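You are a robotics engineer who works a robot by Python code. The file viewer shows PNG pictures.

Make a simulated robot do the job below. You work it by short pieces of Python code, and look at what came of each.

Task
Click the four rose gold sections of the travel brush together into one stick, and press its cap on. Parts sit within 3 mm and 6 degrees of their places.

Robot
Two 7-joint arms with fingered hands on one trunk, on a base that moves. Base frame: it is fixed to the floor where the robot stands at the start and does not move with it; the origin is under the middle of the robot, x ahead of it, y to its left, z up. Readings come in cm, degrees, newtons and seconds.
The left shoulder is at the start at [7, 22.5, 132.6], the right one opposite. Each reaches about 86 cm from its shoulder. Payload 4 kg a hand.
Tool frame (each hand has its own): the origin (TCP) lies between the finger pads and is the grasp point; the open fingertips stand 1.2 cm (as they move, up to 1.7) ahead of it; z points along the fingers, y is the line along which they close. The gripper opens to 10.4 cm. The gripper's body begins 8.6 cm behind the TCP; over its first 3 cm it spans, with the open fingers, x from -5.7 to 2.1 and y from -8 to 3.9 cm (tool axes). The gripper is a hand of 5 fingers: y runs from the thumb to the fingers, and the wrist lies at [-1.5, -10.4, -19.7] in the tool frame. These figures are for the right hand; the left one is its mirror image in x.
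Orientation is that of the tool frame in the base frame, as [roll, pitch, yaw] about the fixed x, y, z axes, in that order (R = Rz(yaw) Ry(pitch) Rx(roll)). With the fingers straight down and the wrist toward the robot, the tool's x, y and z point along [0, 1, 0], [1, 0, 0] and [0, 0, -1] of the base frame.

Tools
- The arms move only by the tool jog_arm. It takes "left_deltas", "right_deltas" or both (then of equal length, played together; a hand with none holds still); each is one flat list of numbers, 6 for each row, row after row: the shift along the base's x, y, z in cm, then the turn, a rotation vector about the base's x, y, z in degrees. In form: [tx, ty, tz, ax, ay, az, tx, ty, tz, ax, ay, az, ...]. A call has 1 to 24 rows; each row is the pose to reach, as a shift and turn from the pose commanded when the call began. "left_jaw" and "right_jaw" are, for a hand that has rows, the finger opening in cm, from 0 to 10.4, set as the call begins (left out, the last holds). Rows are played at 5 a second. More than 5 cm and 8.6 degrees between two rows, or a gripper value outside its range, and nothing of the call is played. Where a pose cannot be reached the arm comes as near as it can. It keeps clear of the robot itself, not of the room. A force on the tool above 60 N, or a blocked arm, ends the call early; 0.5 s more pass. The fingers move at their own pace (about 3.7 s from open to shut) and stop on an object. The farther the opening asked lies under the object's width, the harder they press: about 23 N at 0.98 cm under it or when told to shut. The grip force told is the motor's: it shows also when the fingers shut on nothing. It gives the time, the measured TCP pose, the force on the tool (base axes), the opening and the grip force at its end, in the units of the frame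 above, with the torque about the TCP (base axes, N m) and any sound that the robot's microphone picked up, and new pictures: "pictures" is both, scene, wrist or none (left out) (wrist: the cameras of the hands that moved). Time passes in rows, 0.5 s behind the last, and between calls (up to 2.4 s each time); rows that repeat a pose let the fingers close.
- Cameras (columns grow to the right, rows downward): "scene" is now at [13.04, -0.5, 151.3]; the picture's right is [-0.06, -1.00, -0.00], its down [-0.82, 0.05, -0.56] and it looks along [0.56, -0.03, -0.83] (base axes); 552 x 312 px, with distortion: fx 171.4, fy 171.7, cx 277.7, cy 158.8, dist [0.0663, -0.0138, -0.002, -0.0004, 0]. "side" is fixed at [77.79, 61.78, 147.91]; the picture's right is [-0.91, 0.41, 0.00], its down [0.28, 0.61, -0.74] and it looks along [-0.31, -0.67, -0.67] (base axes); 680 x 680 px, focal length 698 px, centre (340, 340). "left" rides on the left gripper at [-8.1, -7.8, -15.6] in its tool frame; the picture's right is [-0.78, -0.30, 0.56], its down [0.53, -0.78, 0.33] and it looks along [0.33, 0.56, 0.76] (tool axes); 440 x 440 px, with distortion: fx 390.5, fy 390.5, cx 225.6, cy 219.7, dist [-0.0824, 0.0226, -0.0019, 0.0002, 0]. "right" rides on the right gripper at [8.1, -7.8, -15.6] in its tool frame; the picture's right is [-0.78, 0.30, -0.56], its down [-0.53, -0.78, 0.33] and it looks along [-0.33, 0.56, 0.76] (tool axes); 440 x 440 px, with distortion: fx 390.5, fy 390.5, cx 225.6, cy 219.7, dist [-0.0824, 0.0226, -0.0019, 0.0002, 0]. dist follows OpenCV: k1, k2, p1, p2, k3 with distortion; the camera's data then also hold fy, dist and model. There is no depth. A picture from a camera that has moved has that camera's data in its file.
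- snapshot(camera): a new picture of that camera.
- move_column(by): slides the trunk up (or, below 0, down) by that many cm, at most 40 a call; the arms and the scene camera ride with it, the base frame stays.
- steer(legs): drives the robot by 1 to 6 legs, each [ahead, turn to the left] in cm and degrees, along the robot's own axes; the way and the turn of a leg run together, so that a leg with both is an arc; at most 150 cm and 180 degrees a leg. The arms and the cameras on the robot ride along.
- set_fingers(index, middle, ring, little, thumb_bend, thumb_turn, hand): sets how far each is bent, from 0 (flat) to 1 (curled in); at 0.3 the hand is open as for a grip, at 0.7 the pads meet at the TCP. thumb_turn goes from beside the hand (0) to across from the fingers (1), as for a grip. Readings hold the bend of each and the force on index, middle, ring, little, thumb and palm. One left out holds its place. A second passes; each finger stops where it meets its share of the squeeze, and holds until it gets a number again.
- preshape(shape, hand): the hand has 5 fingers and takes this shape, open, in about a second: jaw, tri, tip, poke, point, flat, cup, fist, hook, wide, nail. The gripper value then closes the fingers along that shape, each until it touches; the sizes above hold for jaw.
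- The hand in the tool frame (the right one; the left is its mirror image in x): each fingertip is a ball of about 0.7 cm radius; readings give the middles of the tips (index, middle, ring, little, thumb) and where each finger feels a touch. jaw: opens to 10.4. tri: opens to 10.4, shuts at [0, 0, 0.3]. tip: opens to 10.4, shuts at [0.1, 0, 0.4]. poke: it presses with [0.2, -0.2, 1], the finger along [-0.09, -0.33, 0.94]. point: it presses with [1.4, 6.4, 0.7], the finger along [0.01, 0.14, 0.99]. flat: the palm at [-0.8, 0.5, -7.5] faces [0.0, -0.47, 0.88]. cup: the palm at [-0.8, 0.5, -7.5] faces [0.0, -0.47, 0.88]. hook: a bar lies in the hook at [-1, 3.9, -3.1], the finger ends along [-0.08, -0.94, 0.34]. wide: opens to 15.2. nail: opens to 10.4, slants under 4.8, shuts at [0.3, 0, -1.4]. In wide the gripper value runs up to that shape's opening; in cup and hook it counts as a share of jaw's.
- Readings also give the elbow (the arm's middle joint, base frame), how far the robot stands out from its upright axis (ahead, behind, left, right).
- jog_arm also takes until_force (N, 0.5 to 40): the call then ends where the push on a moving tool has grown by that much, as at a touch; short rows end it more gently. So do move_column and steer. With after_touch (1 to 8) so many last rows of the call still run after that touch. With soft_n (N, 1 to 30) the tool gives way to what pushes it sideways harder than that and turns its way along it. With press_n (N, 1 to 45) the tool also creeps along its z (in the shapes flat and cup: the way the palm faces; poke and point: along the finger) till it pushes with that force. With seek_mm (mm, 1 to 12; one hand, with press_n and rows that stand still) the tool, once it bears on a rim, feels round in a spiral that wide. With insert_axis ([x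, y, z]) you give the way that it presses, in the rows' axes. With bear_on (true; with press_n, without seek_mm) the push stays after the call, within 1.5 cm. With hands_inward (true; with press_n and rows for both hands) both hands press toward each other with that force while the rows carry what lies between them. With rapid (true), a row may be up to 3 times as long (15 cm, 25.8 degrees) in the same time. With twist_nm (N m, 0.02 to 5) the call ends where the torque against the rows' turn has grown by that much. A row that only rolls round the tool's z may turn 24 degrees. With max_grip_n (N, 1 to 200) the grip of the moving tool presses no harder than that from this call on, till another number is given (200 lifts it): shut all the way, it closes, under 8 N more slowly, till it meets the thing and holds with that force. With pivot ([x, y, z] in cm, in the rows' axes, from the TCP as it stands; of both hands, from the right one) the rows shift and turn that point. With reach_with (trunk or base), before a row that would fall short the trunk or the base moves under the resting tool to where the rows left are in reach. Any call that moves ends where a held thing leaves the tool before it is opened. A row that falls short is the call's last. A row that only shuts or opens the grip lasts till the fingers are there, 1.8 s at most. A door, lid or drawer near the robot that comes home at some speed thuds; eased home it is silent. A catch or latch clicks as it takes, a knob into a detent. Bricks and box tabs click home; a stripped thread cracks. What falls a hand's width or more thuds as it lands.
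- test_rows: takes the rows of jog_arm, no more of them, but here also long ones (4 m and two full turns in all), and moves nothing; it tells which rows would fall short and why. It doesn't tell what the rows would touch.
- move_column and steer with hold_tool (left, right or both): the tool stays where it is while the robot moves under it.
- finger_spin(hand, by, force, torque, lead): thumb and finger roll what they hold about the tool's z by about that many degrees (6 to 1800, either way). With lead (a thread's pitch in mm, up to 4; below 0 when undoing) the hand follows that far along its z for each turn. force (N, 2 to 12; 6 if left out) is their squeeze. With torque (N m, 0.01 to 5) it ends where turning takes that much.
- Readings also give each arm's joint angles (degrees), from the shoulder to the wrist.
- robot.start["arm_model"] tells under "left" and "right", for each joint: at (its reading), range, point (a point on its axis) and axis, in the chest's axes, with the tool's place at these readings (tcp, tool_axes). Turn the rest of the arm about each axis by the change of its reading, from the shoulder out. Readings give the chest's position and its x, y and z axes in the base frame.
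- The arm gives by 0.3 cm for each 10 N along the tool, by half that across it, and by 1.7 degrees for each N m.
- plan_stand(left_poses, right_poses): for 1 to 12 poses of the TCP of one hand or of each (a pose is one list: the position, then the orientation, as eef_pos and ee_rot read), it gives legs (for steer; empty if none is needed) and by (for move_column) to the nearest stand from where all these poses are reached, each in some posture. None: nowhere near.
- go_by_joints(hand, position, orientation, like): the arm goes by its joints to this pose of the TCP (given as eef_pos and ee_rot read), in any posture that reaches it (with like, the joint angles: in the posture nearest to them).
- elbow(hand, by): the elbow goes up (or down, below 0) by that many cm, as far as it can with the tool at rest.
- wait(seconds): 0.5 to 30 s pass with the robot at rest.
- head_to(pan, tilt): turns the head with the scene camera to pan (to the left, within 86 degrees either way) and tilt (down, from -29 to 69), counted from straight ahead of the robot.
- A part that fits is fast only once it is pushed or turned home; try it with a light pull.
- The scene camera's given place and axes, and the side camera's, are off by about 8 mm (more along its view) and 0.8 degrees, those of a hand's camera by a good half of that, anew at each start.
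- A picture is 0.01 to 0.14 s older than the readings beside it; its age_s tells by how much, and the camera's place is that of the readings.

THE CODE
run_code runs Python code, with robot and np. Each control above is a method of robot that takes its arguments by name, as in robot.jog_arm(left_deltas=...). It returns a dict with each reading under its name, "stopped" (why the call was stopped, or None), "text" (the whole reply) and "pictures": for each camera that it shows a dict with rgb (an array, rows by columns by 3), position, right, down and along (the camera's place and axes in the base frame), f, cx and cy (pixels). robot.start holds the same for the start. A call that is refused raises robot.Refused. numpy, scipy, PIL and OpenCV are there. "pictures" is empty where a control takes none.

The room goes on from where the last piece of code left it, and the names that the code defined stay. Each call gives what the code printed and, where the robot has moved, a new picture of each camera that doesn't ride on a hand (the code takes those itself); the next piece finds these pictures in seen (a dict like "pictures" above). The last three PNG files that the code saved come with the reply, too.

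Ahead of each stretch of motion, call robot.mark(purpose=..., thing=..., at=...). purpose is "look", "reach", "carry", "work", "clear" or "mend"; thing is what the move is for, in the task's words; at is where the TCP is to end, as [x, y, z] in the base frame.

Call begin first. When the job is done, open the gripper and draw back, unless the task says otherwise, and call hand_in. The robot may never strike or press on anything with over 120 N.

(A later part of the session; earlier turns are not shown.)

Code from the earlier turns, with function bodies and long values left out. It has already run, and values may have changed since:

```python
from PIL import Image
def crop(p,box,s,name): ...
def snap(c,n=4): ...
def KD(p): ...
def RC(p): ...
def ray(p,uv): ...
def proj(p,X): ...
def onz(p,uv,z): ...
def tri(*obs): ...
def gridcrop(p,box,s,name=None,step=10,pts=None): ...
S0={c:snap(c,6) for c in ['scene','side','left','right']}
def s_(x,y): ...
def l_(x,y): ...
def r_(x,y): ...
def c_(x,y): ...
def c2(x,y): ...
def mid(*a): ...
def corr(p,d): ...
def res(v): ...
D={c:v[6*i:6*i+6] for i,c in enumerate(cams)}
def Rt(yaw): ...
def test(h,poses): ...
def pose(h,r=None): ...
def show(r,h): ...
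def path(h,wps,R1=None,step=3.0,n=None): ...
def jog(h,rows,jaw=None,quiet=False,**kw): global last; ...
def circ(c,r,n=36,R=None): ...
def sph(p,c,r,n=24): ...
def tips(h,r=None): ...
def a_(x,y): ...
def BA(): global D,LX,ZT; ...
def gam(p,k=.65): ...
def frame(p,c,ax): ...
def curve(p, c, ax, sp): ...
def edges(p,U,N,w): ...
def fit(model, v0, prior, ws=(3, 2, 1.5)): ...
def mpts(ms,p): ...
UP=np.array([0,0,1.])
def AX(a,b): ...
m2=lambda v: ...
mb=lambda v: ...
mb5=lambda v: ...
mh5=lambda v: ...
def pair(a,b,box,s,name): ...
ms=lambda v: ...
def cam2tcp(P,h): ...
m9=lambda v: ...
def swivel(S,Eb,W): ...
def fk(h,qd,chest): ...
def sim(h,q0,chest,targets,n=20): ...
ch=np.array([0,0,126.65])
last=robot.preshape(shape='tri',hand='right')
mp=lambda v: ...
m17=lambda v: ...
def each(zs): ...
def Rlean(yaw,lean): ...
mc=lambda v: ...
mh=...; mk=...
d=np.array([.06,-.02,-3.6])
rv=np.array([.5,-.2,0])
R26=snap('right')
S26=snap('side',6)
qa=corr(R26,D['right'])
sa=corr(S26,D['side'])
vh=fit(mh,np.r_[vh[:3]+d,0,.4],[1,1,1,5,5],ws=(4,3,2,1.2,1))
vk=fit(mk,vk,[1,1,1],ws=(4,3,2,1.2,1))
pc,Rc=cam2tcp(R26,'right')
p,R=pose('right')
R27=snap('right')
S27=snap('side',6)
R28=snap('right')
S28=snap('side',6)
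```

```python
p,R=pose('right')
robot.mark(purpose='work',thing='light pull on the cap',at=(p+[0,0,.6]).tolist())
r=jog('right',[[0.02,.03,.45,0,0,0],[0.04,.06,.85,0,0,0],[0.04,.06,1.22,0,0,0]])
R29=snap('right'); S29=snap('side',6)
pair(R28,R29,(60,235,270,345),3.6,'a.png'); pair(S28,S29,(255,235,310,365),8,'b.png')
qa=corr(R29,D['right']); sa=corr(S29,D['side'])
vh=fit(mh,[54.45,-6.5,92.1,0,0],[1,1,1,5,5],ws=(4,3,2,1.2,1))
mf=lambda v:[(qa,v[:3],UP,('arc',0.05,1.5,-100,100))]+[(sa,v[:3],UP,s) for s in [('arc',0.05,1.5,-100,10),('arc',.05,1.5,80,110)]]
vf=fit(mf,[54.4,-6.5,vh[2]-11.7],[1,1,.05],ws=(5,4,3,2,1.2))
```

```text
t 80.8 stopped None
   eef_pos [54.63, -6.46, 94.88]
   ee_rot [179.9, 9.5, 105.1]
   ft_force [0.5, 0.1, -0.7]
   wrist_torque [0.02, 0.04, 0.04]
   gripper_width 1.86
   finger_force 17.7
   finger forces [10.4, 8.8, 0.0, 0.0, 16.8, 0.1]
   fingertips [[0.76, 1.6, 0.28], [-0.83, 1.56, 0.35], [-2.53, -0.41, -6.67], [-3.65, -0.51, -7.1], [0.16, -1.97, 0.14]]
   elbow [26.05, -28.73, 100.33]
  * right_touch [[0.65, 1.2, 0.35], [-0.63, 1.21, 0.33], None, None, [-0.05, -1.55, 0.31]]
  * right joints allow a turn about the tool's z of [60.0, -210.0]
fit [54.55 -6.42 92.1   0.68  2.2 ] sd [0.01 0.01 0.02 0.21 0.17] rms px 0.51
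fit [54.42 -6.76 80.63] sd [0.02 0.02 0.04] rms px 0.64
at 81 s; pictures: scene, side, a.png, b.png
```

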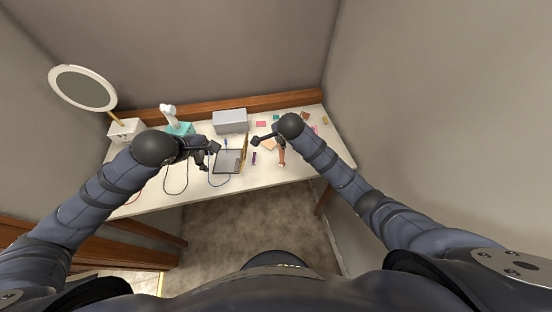

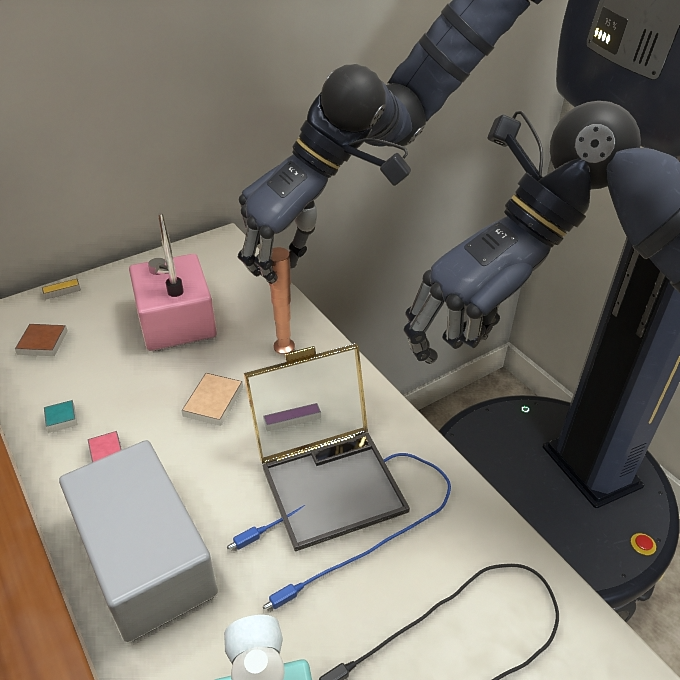

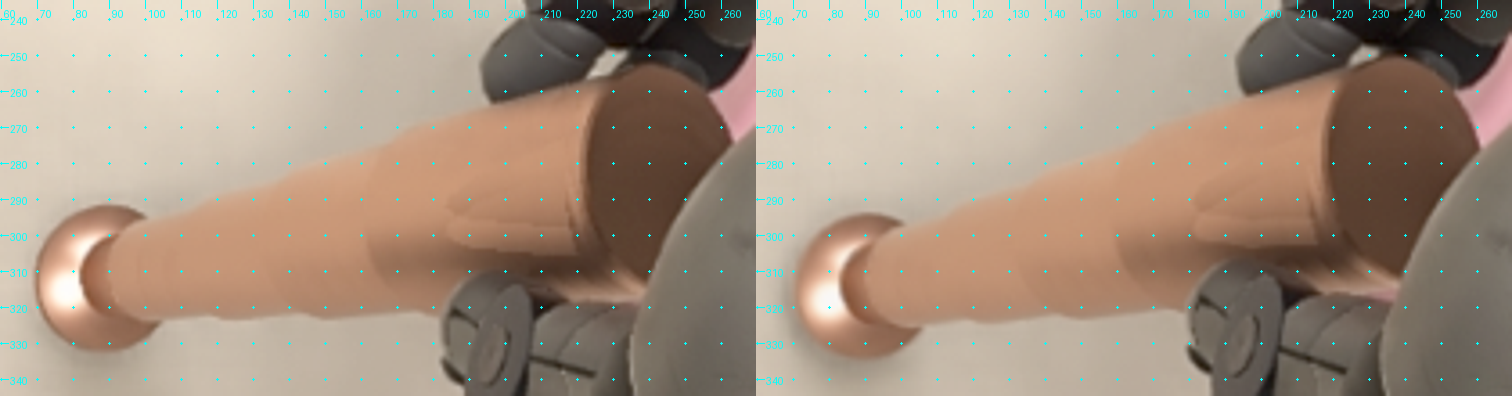

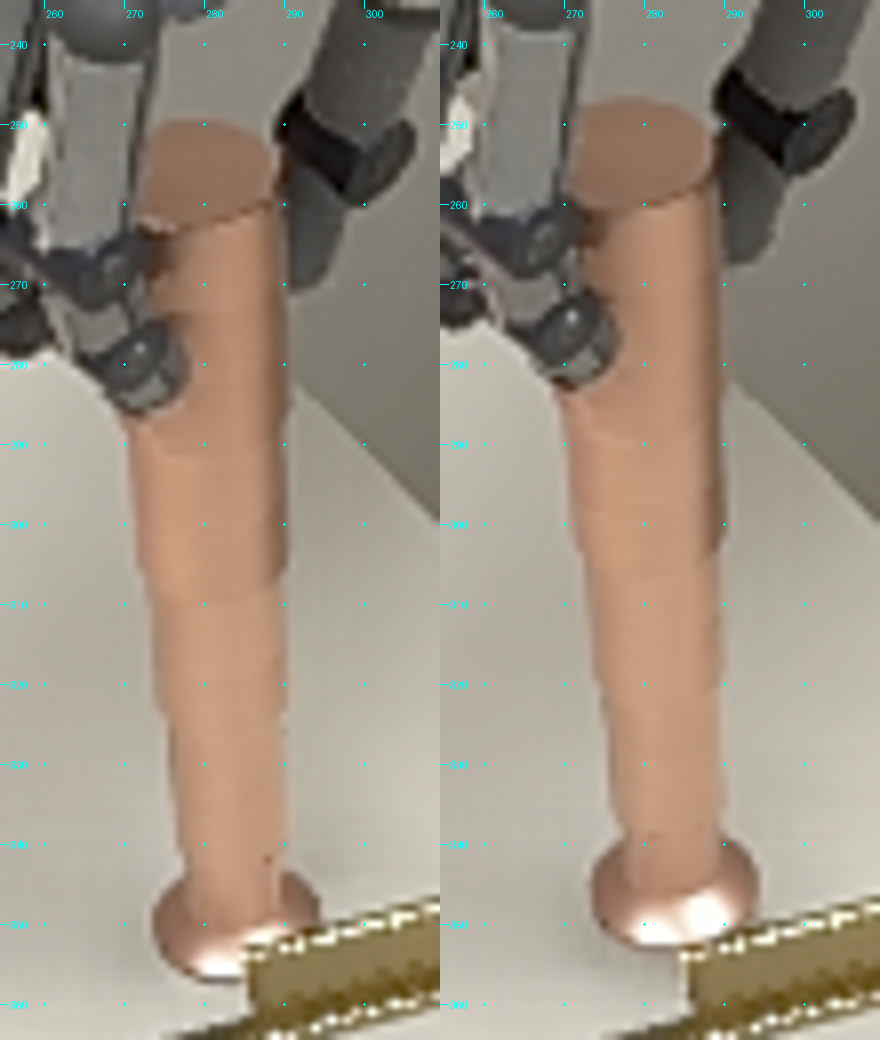

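```python
p,R=pose('right')
robot.mark(purpose='carry',thing='assembled travel brush',at=(p+[0,0,-.45]).tolist())
r=jog('right',[[0,0,-.1,1.1,-.35,0],[0,0,-.25,1.6,-.5,0],[0,0,-.4,1.6,-.5,0],[0,0,-.55,1.6,-.5,0]],until_force=3)
R30=snap('right'); S30=snap('side',6); qa=corr(R30,D['right']); sa=corr(S30,D['side'])
vh=fit(mh,[54.5,-6.4,91.7,0,0],[1,1,1,5,5],ws=(4,3,2,1.2,1))
vf=fit(mf,[54.5,-6.4,80.0],[1,1,.05],ws=(5,4,3,2,1.2))
pair(S28,S30,(255,235,310,365),8,'b.png')
```

```text
t 82.0 stopped None
   eef_pos [54.63, -6.52, 94.47]
   ee_rot [178.8, 8.1, 104.9]
   ft_force [0.4, -0.6, 0.4]
   wrist_torque [-0.01, -0.02, 0.0]
   gripper_width 1.88
   finger_force 17.7
   finger forces [10.0, 8.8, 0.0, 0.1, 17.0, 0.1]
   fingertips [[0.88, 1.47, 0.45], [-0.83, 1.56, 0.35], [-2.53, -0.41, -6.67], [-3.65, -0.51, -7.1], [0.01, -1.98, 0.18]]
   elbow [25.49, -29.4, 100.14]
  * right_touch [[0.74, 1.25, 0.33], [-0.54, 1.18, 0.36], None, None, [-0.12, -1.52, 0.3]]
  * right joints allow a turn about the tool's z of [60.0, -210.0]
fit [54.57 -6.33 91.77 -0.14  0.71] sd [0.01 0.01 0.02 0.2  0.17] rms px 0.46
fit [54.53 -6.35 80.15] sd [0.01 0.01 0.04] rms px 0.43
at 82 s; pictures: scene, side, b.png
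```

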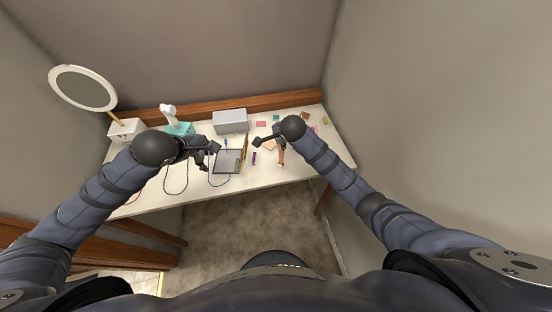

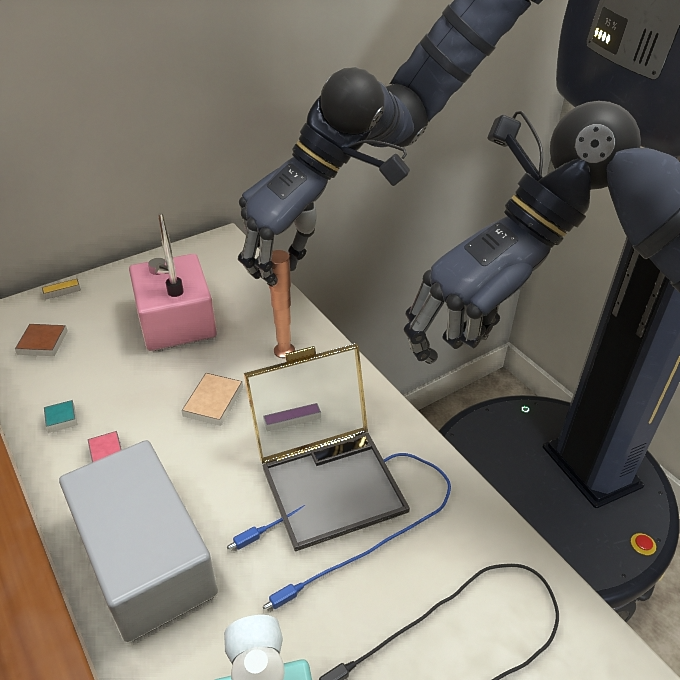

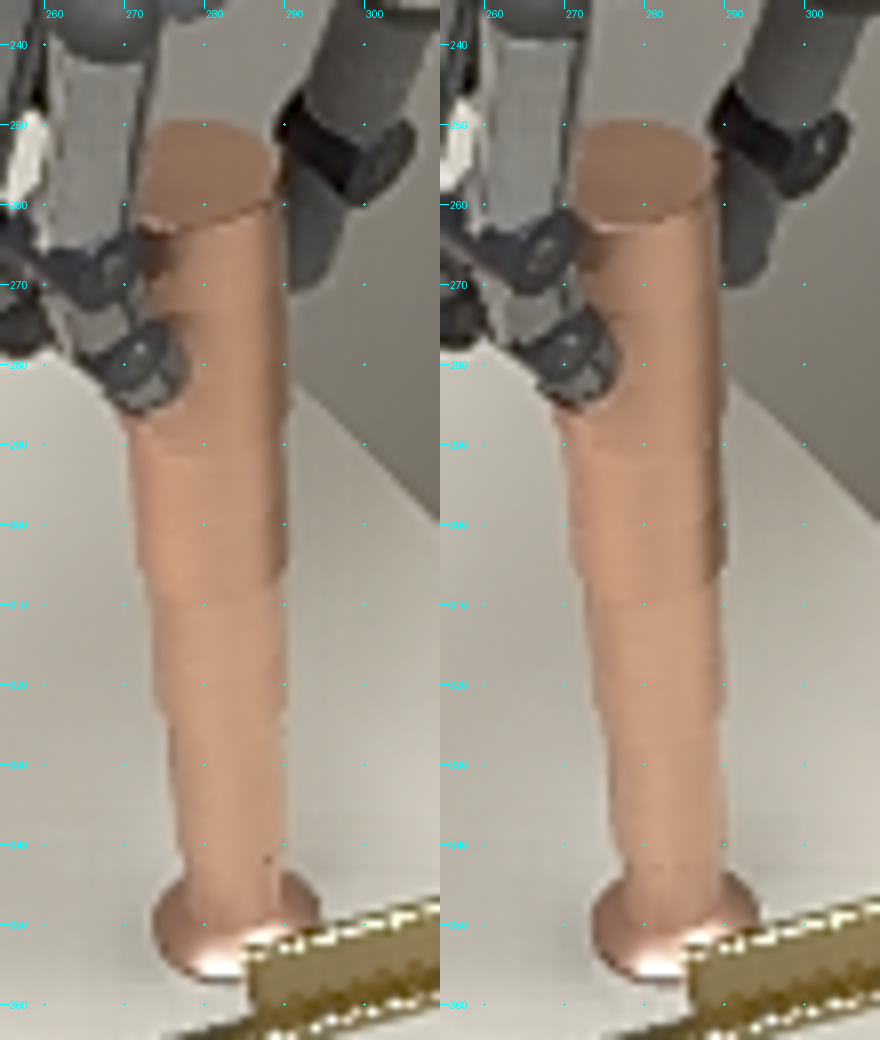

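```python
sim('right',last['right_joint angles'],ch,[((50,-17,95),Rlean(10,4))])
robot.mark(purpose='clear',thing='assembled travel brush',at=[50,-17,103])
r=jog('right',[[0,0,-.04,0,0,0]],jaw=6.5,quiet=True); print(r['time'],r['right_gripper_width'],r['right_finger forces'],r.get('heard'))
if r['right_gripper_width']>3.2 and max(r['right_finger forces'])<.5:
    last=robot.move_column(by=8); print(last['right_eef_pos'],last['right_gripper_width'],last.get('heard'))
    r=jog('right',path('right',[(50,-17,103)],Rlean(10,4)))
S31=snap('side',6); gridcrop(gam(S31),(250,235,315,365),8,'a.png')
Image.fromarray(np.hstack([S0['side']['rgb'][190:,:560],S31['rgb'][190:,:560]])).save('b.png')
```

```text
tcp [ 50. -17.  95.] elbow [ 19.53 -37.2   99.84] wall gap 10.0 q [ 21.66  28.1  -28.33 121.04  18.18 -91.35  26.75]
83.7 6.42 [0.0, 0.0, 0.0, 0.0, 0.0, 0.0] None
[54.63, -6.43, 102.15] 6.42 None
t 86.7 stopped None
   eef_pos [49.98, -17.15, 103.08]
   ee_rot [179.5, 3.6, 100.3]
   ft_force [0.3, 0.3, 0.4]
   wrist_torque [-0.02, 0.01, -0.02]
   gripper_width 6.42
   finger_force 0.0
   finger forces [0.1, 0.1, 0.1, 0.0, 0.0, 0.0]
   fingertips [[0.92, 3.84, 0.35], [-0.87, 3.89, 0.41], [-2.51, -0.73, -5.67], [-3.63, -0.74, -6.23], [-0.02, -3.97, 0.23]]
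   elbow [19.19, -37.89, 107.7]
  * right joints allow a turn about the tool's z of [70.0, -220.0]
at 87 s; pictures: scene, side, a.png, b.png
```

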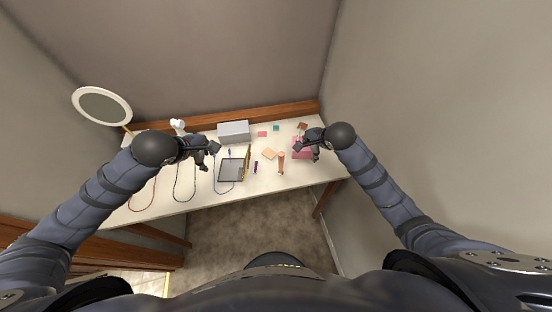

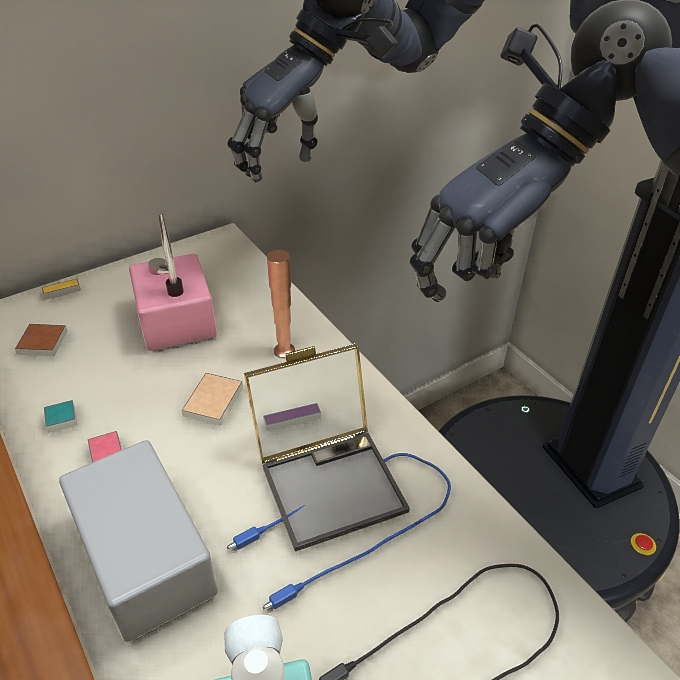

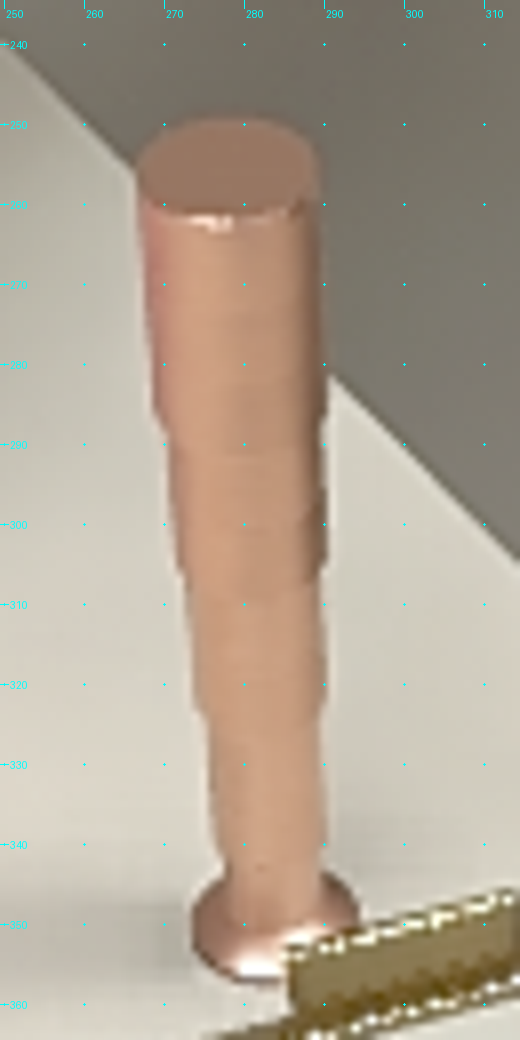

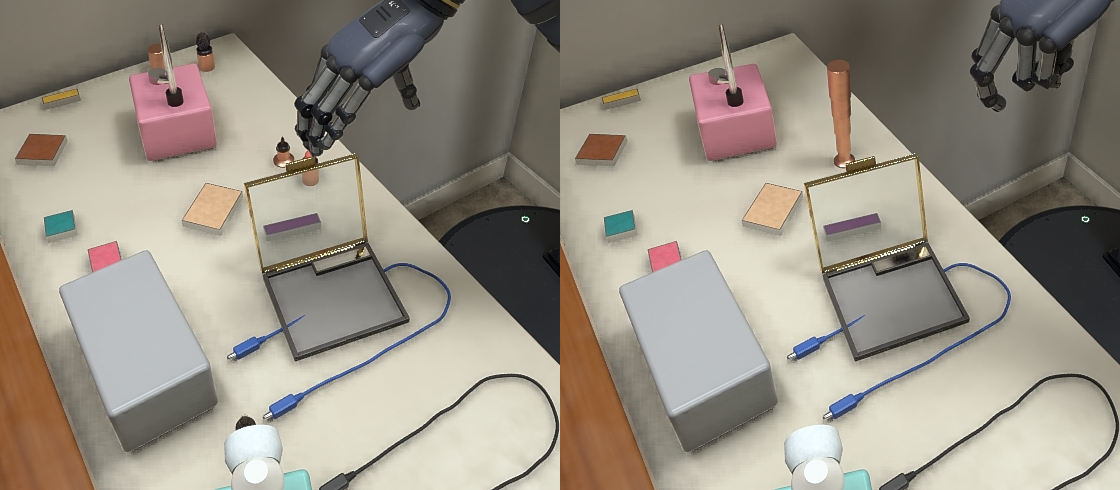

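Request:
hand_in()

```text
Handed in.
```

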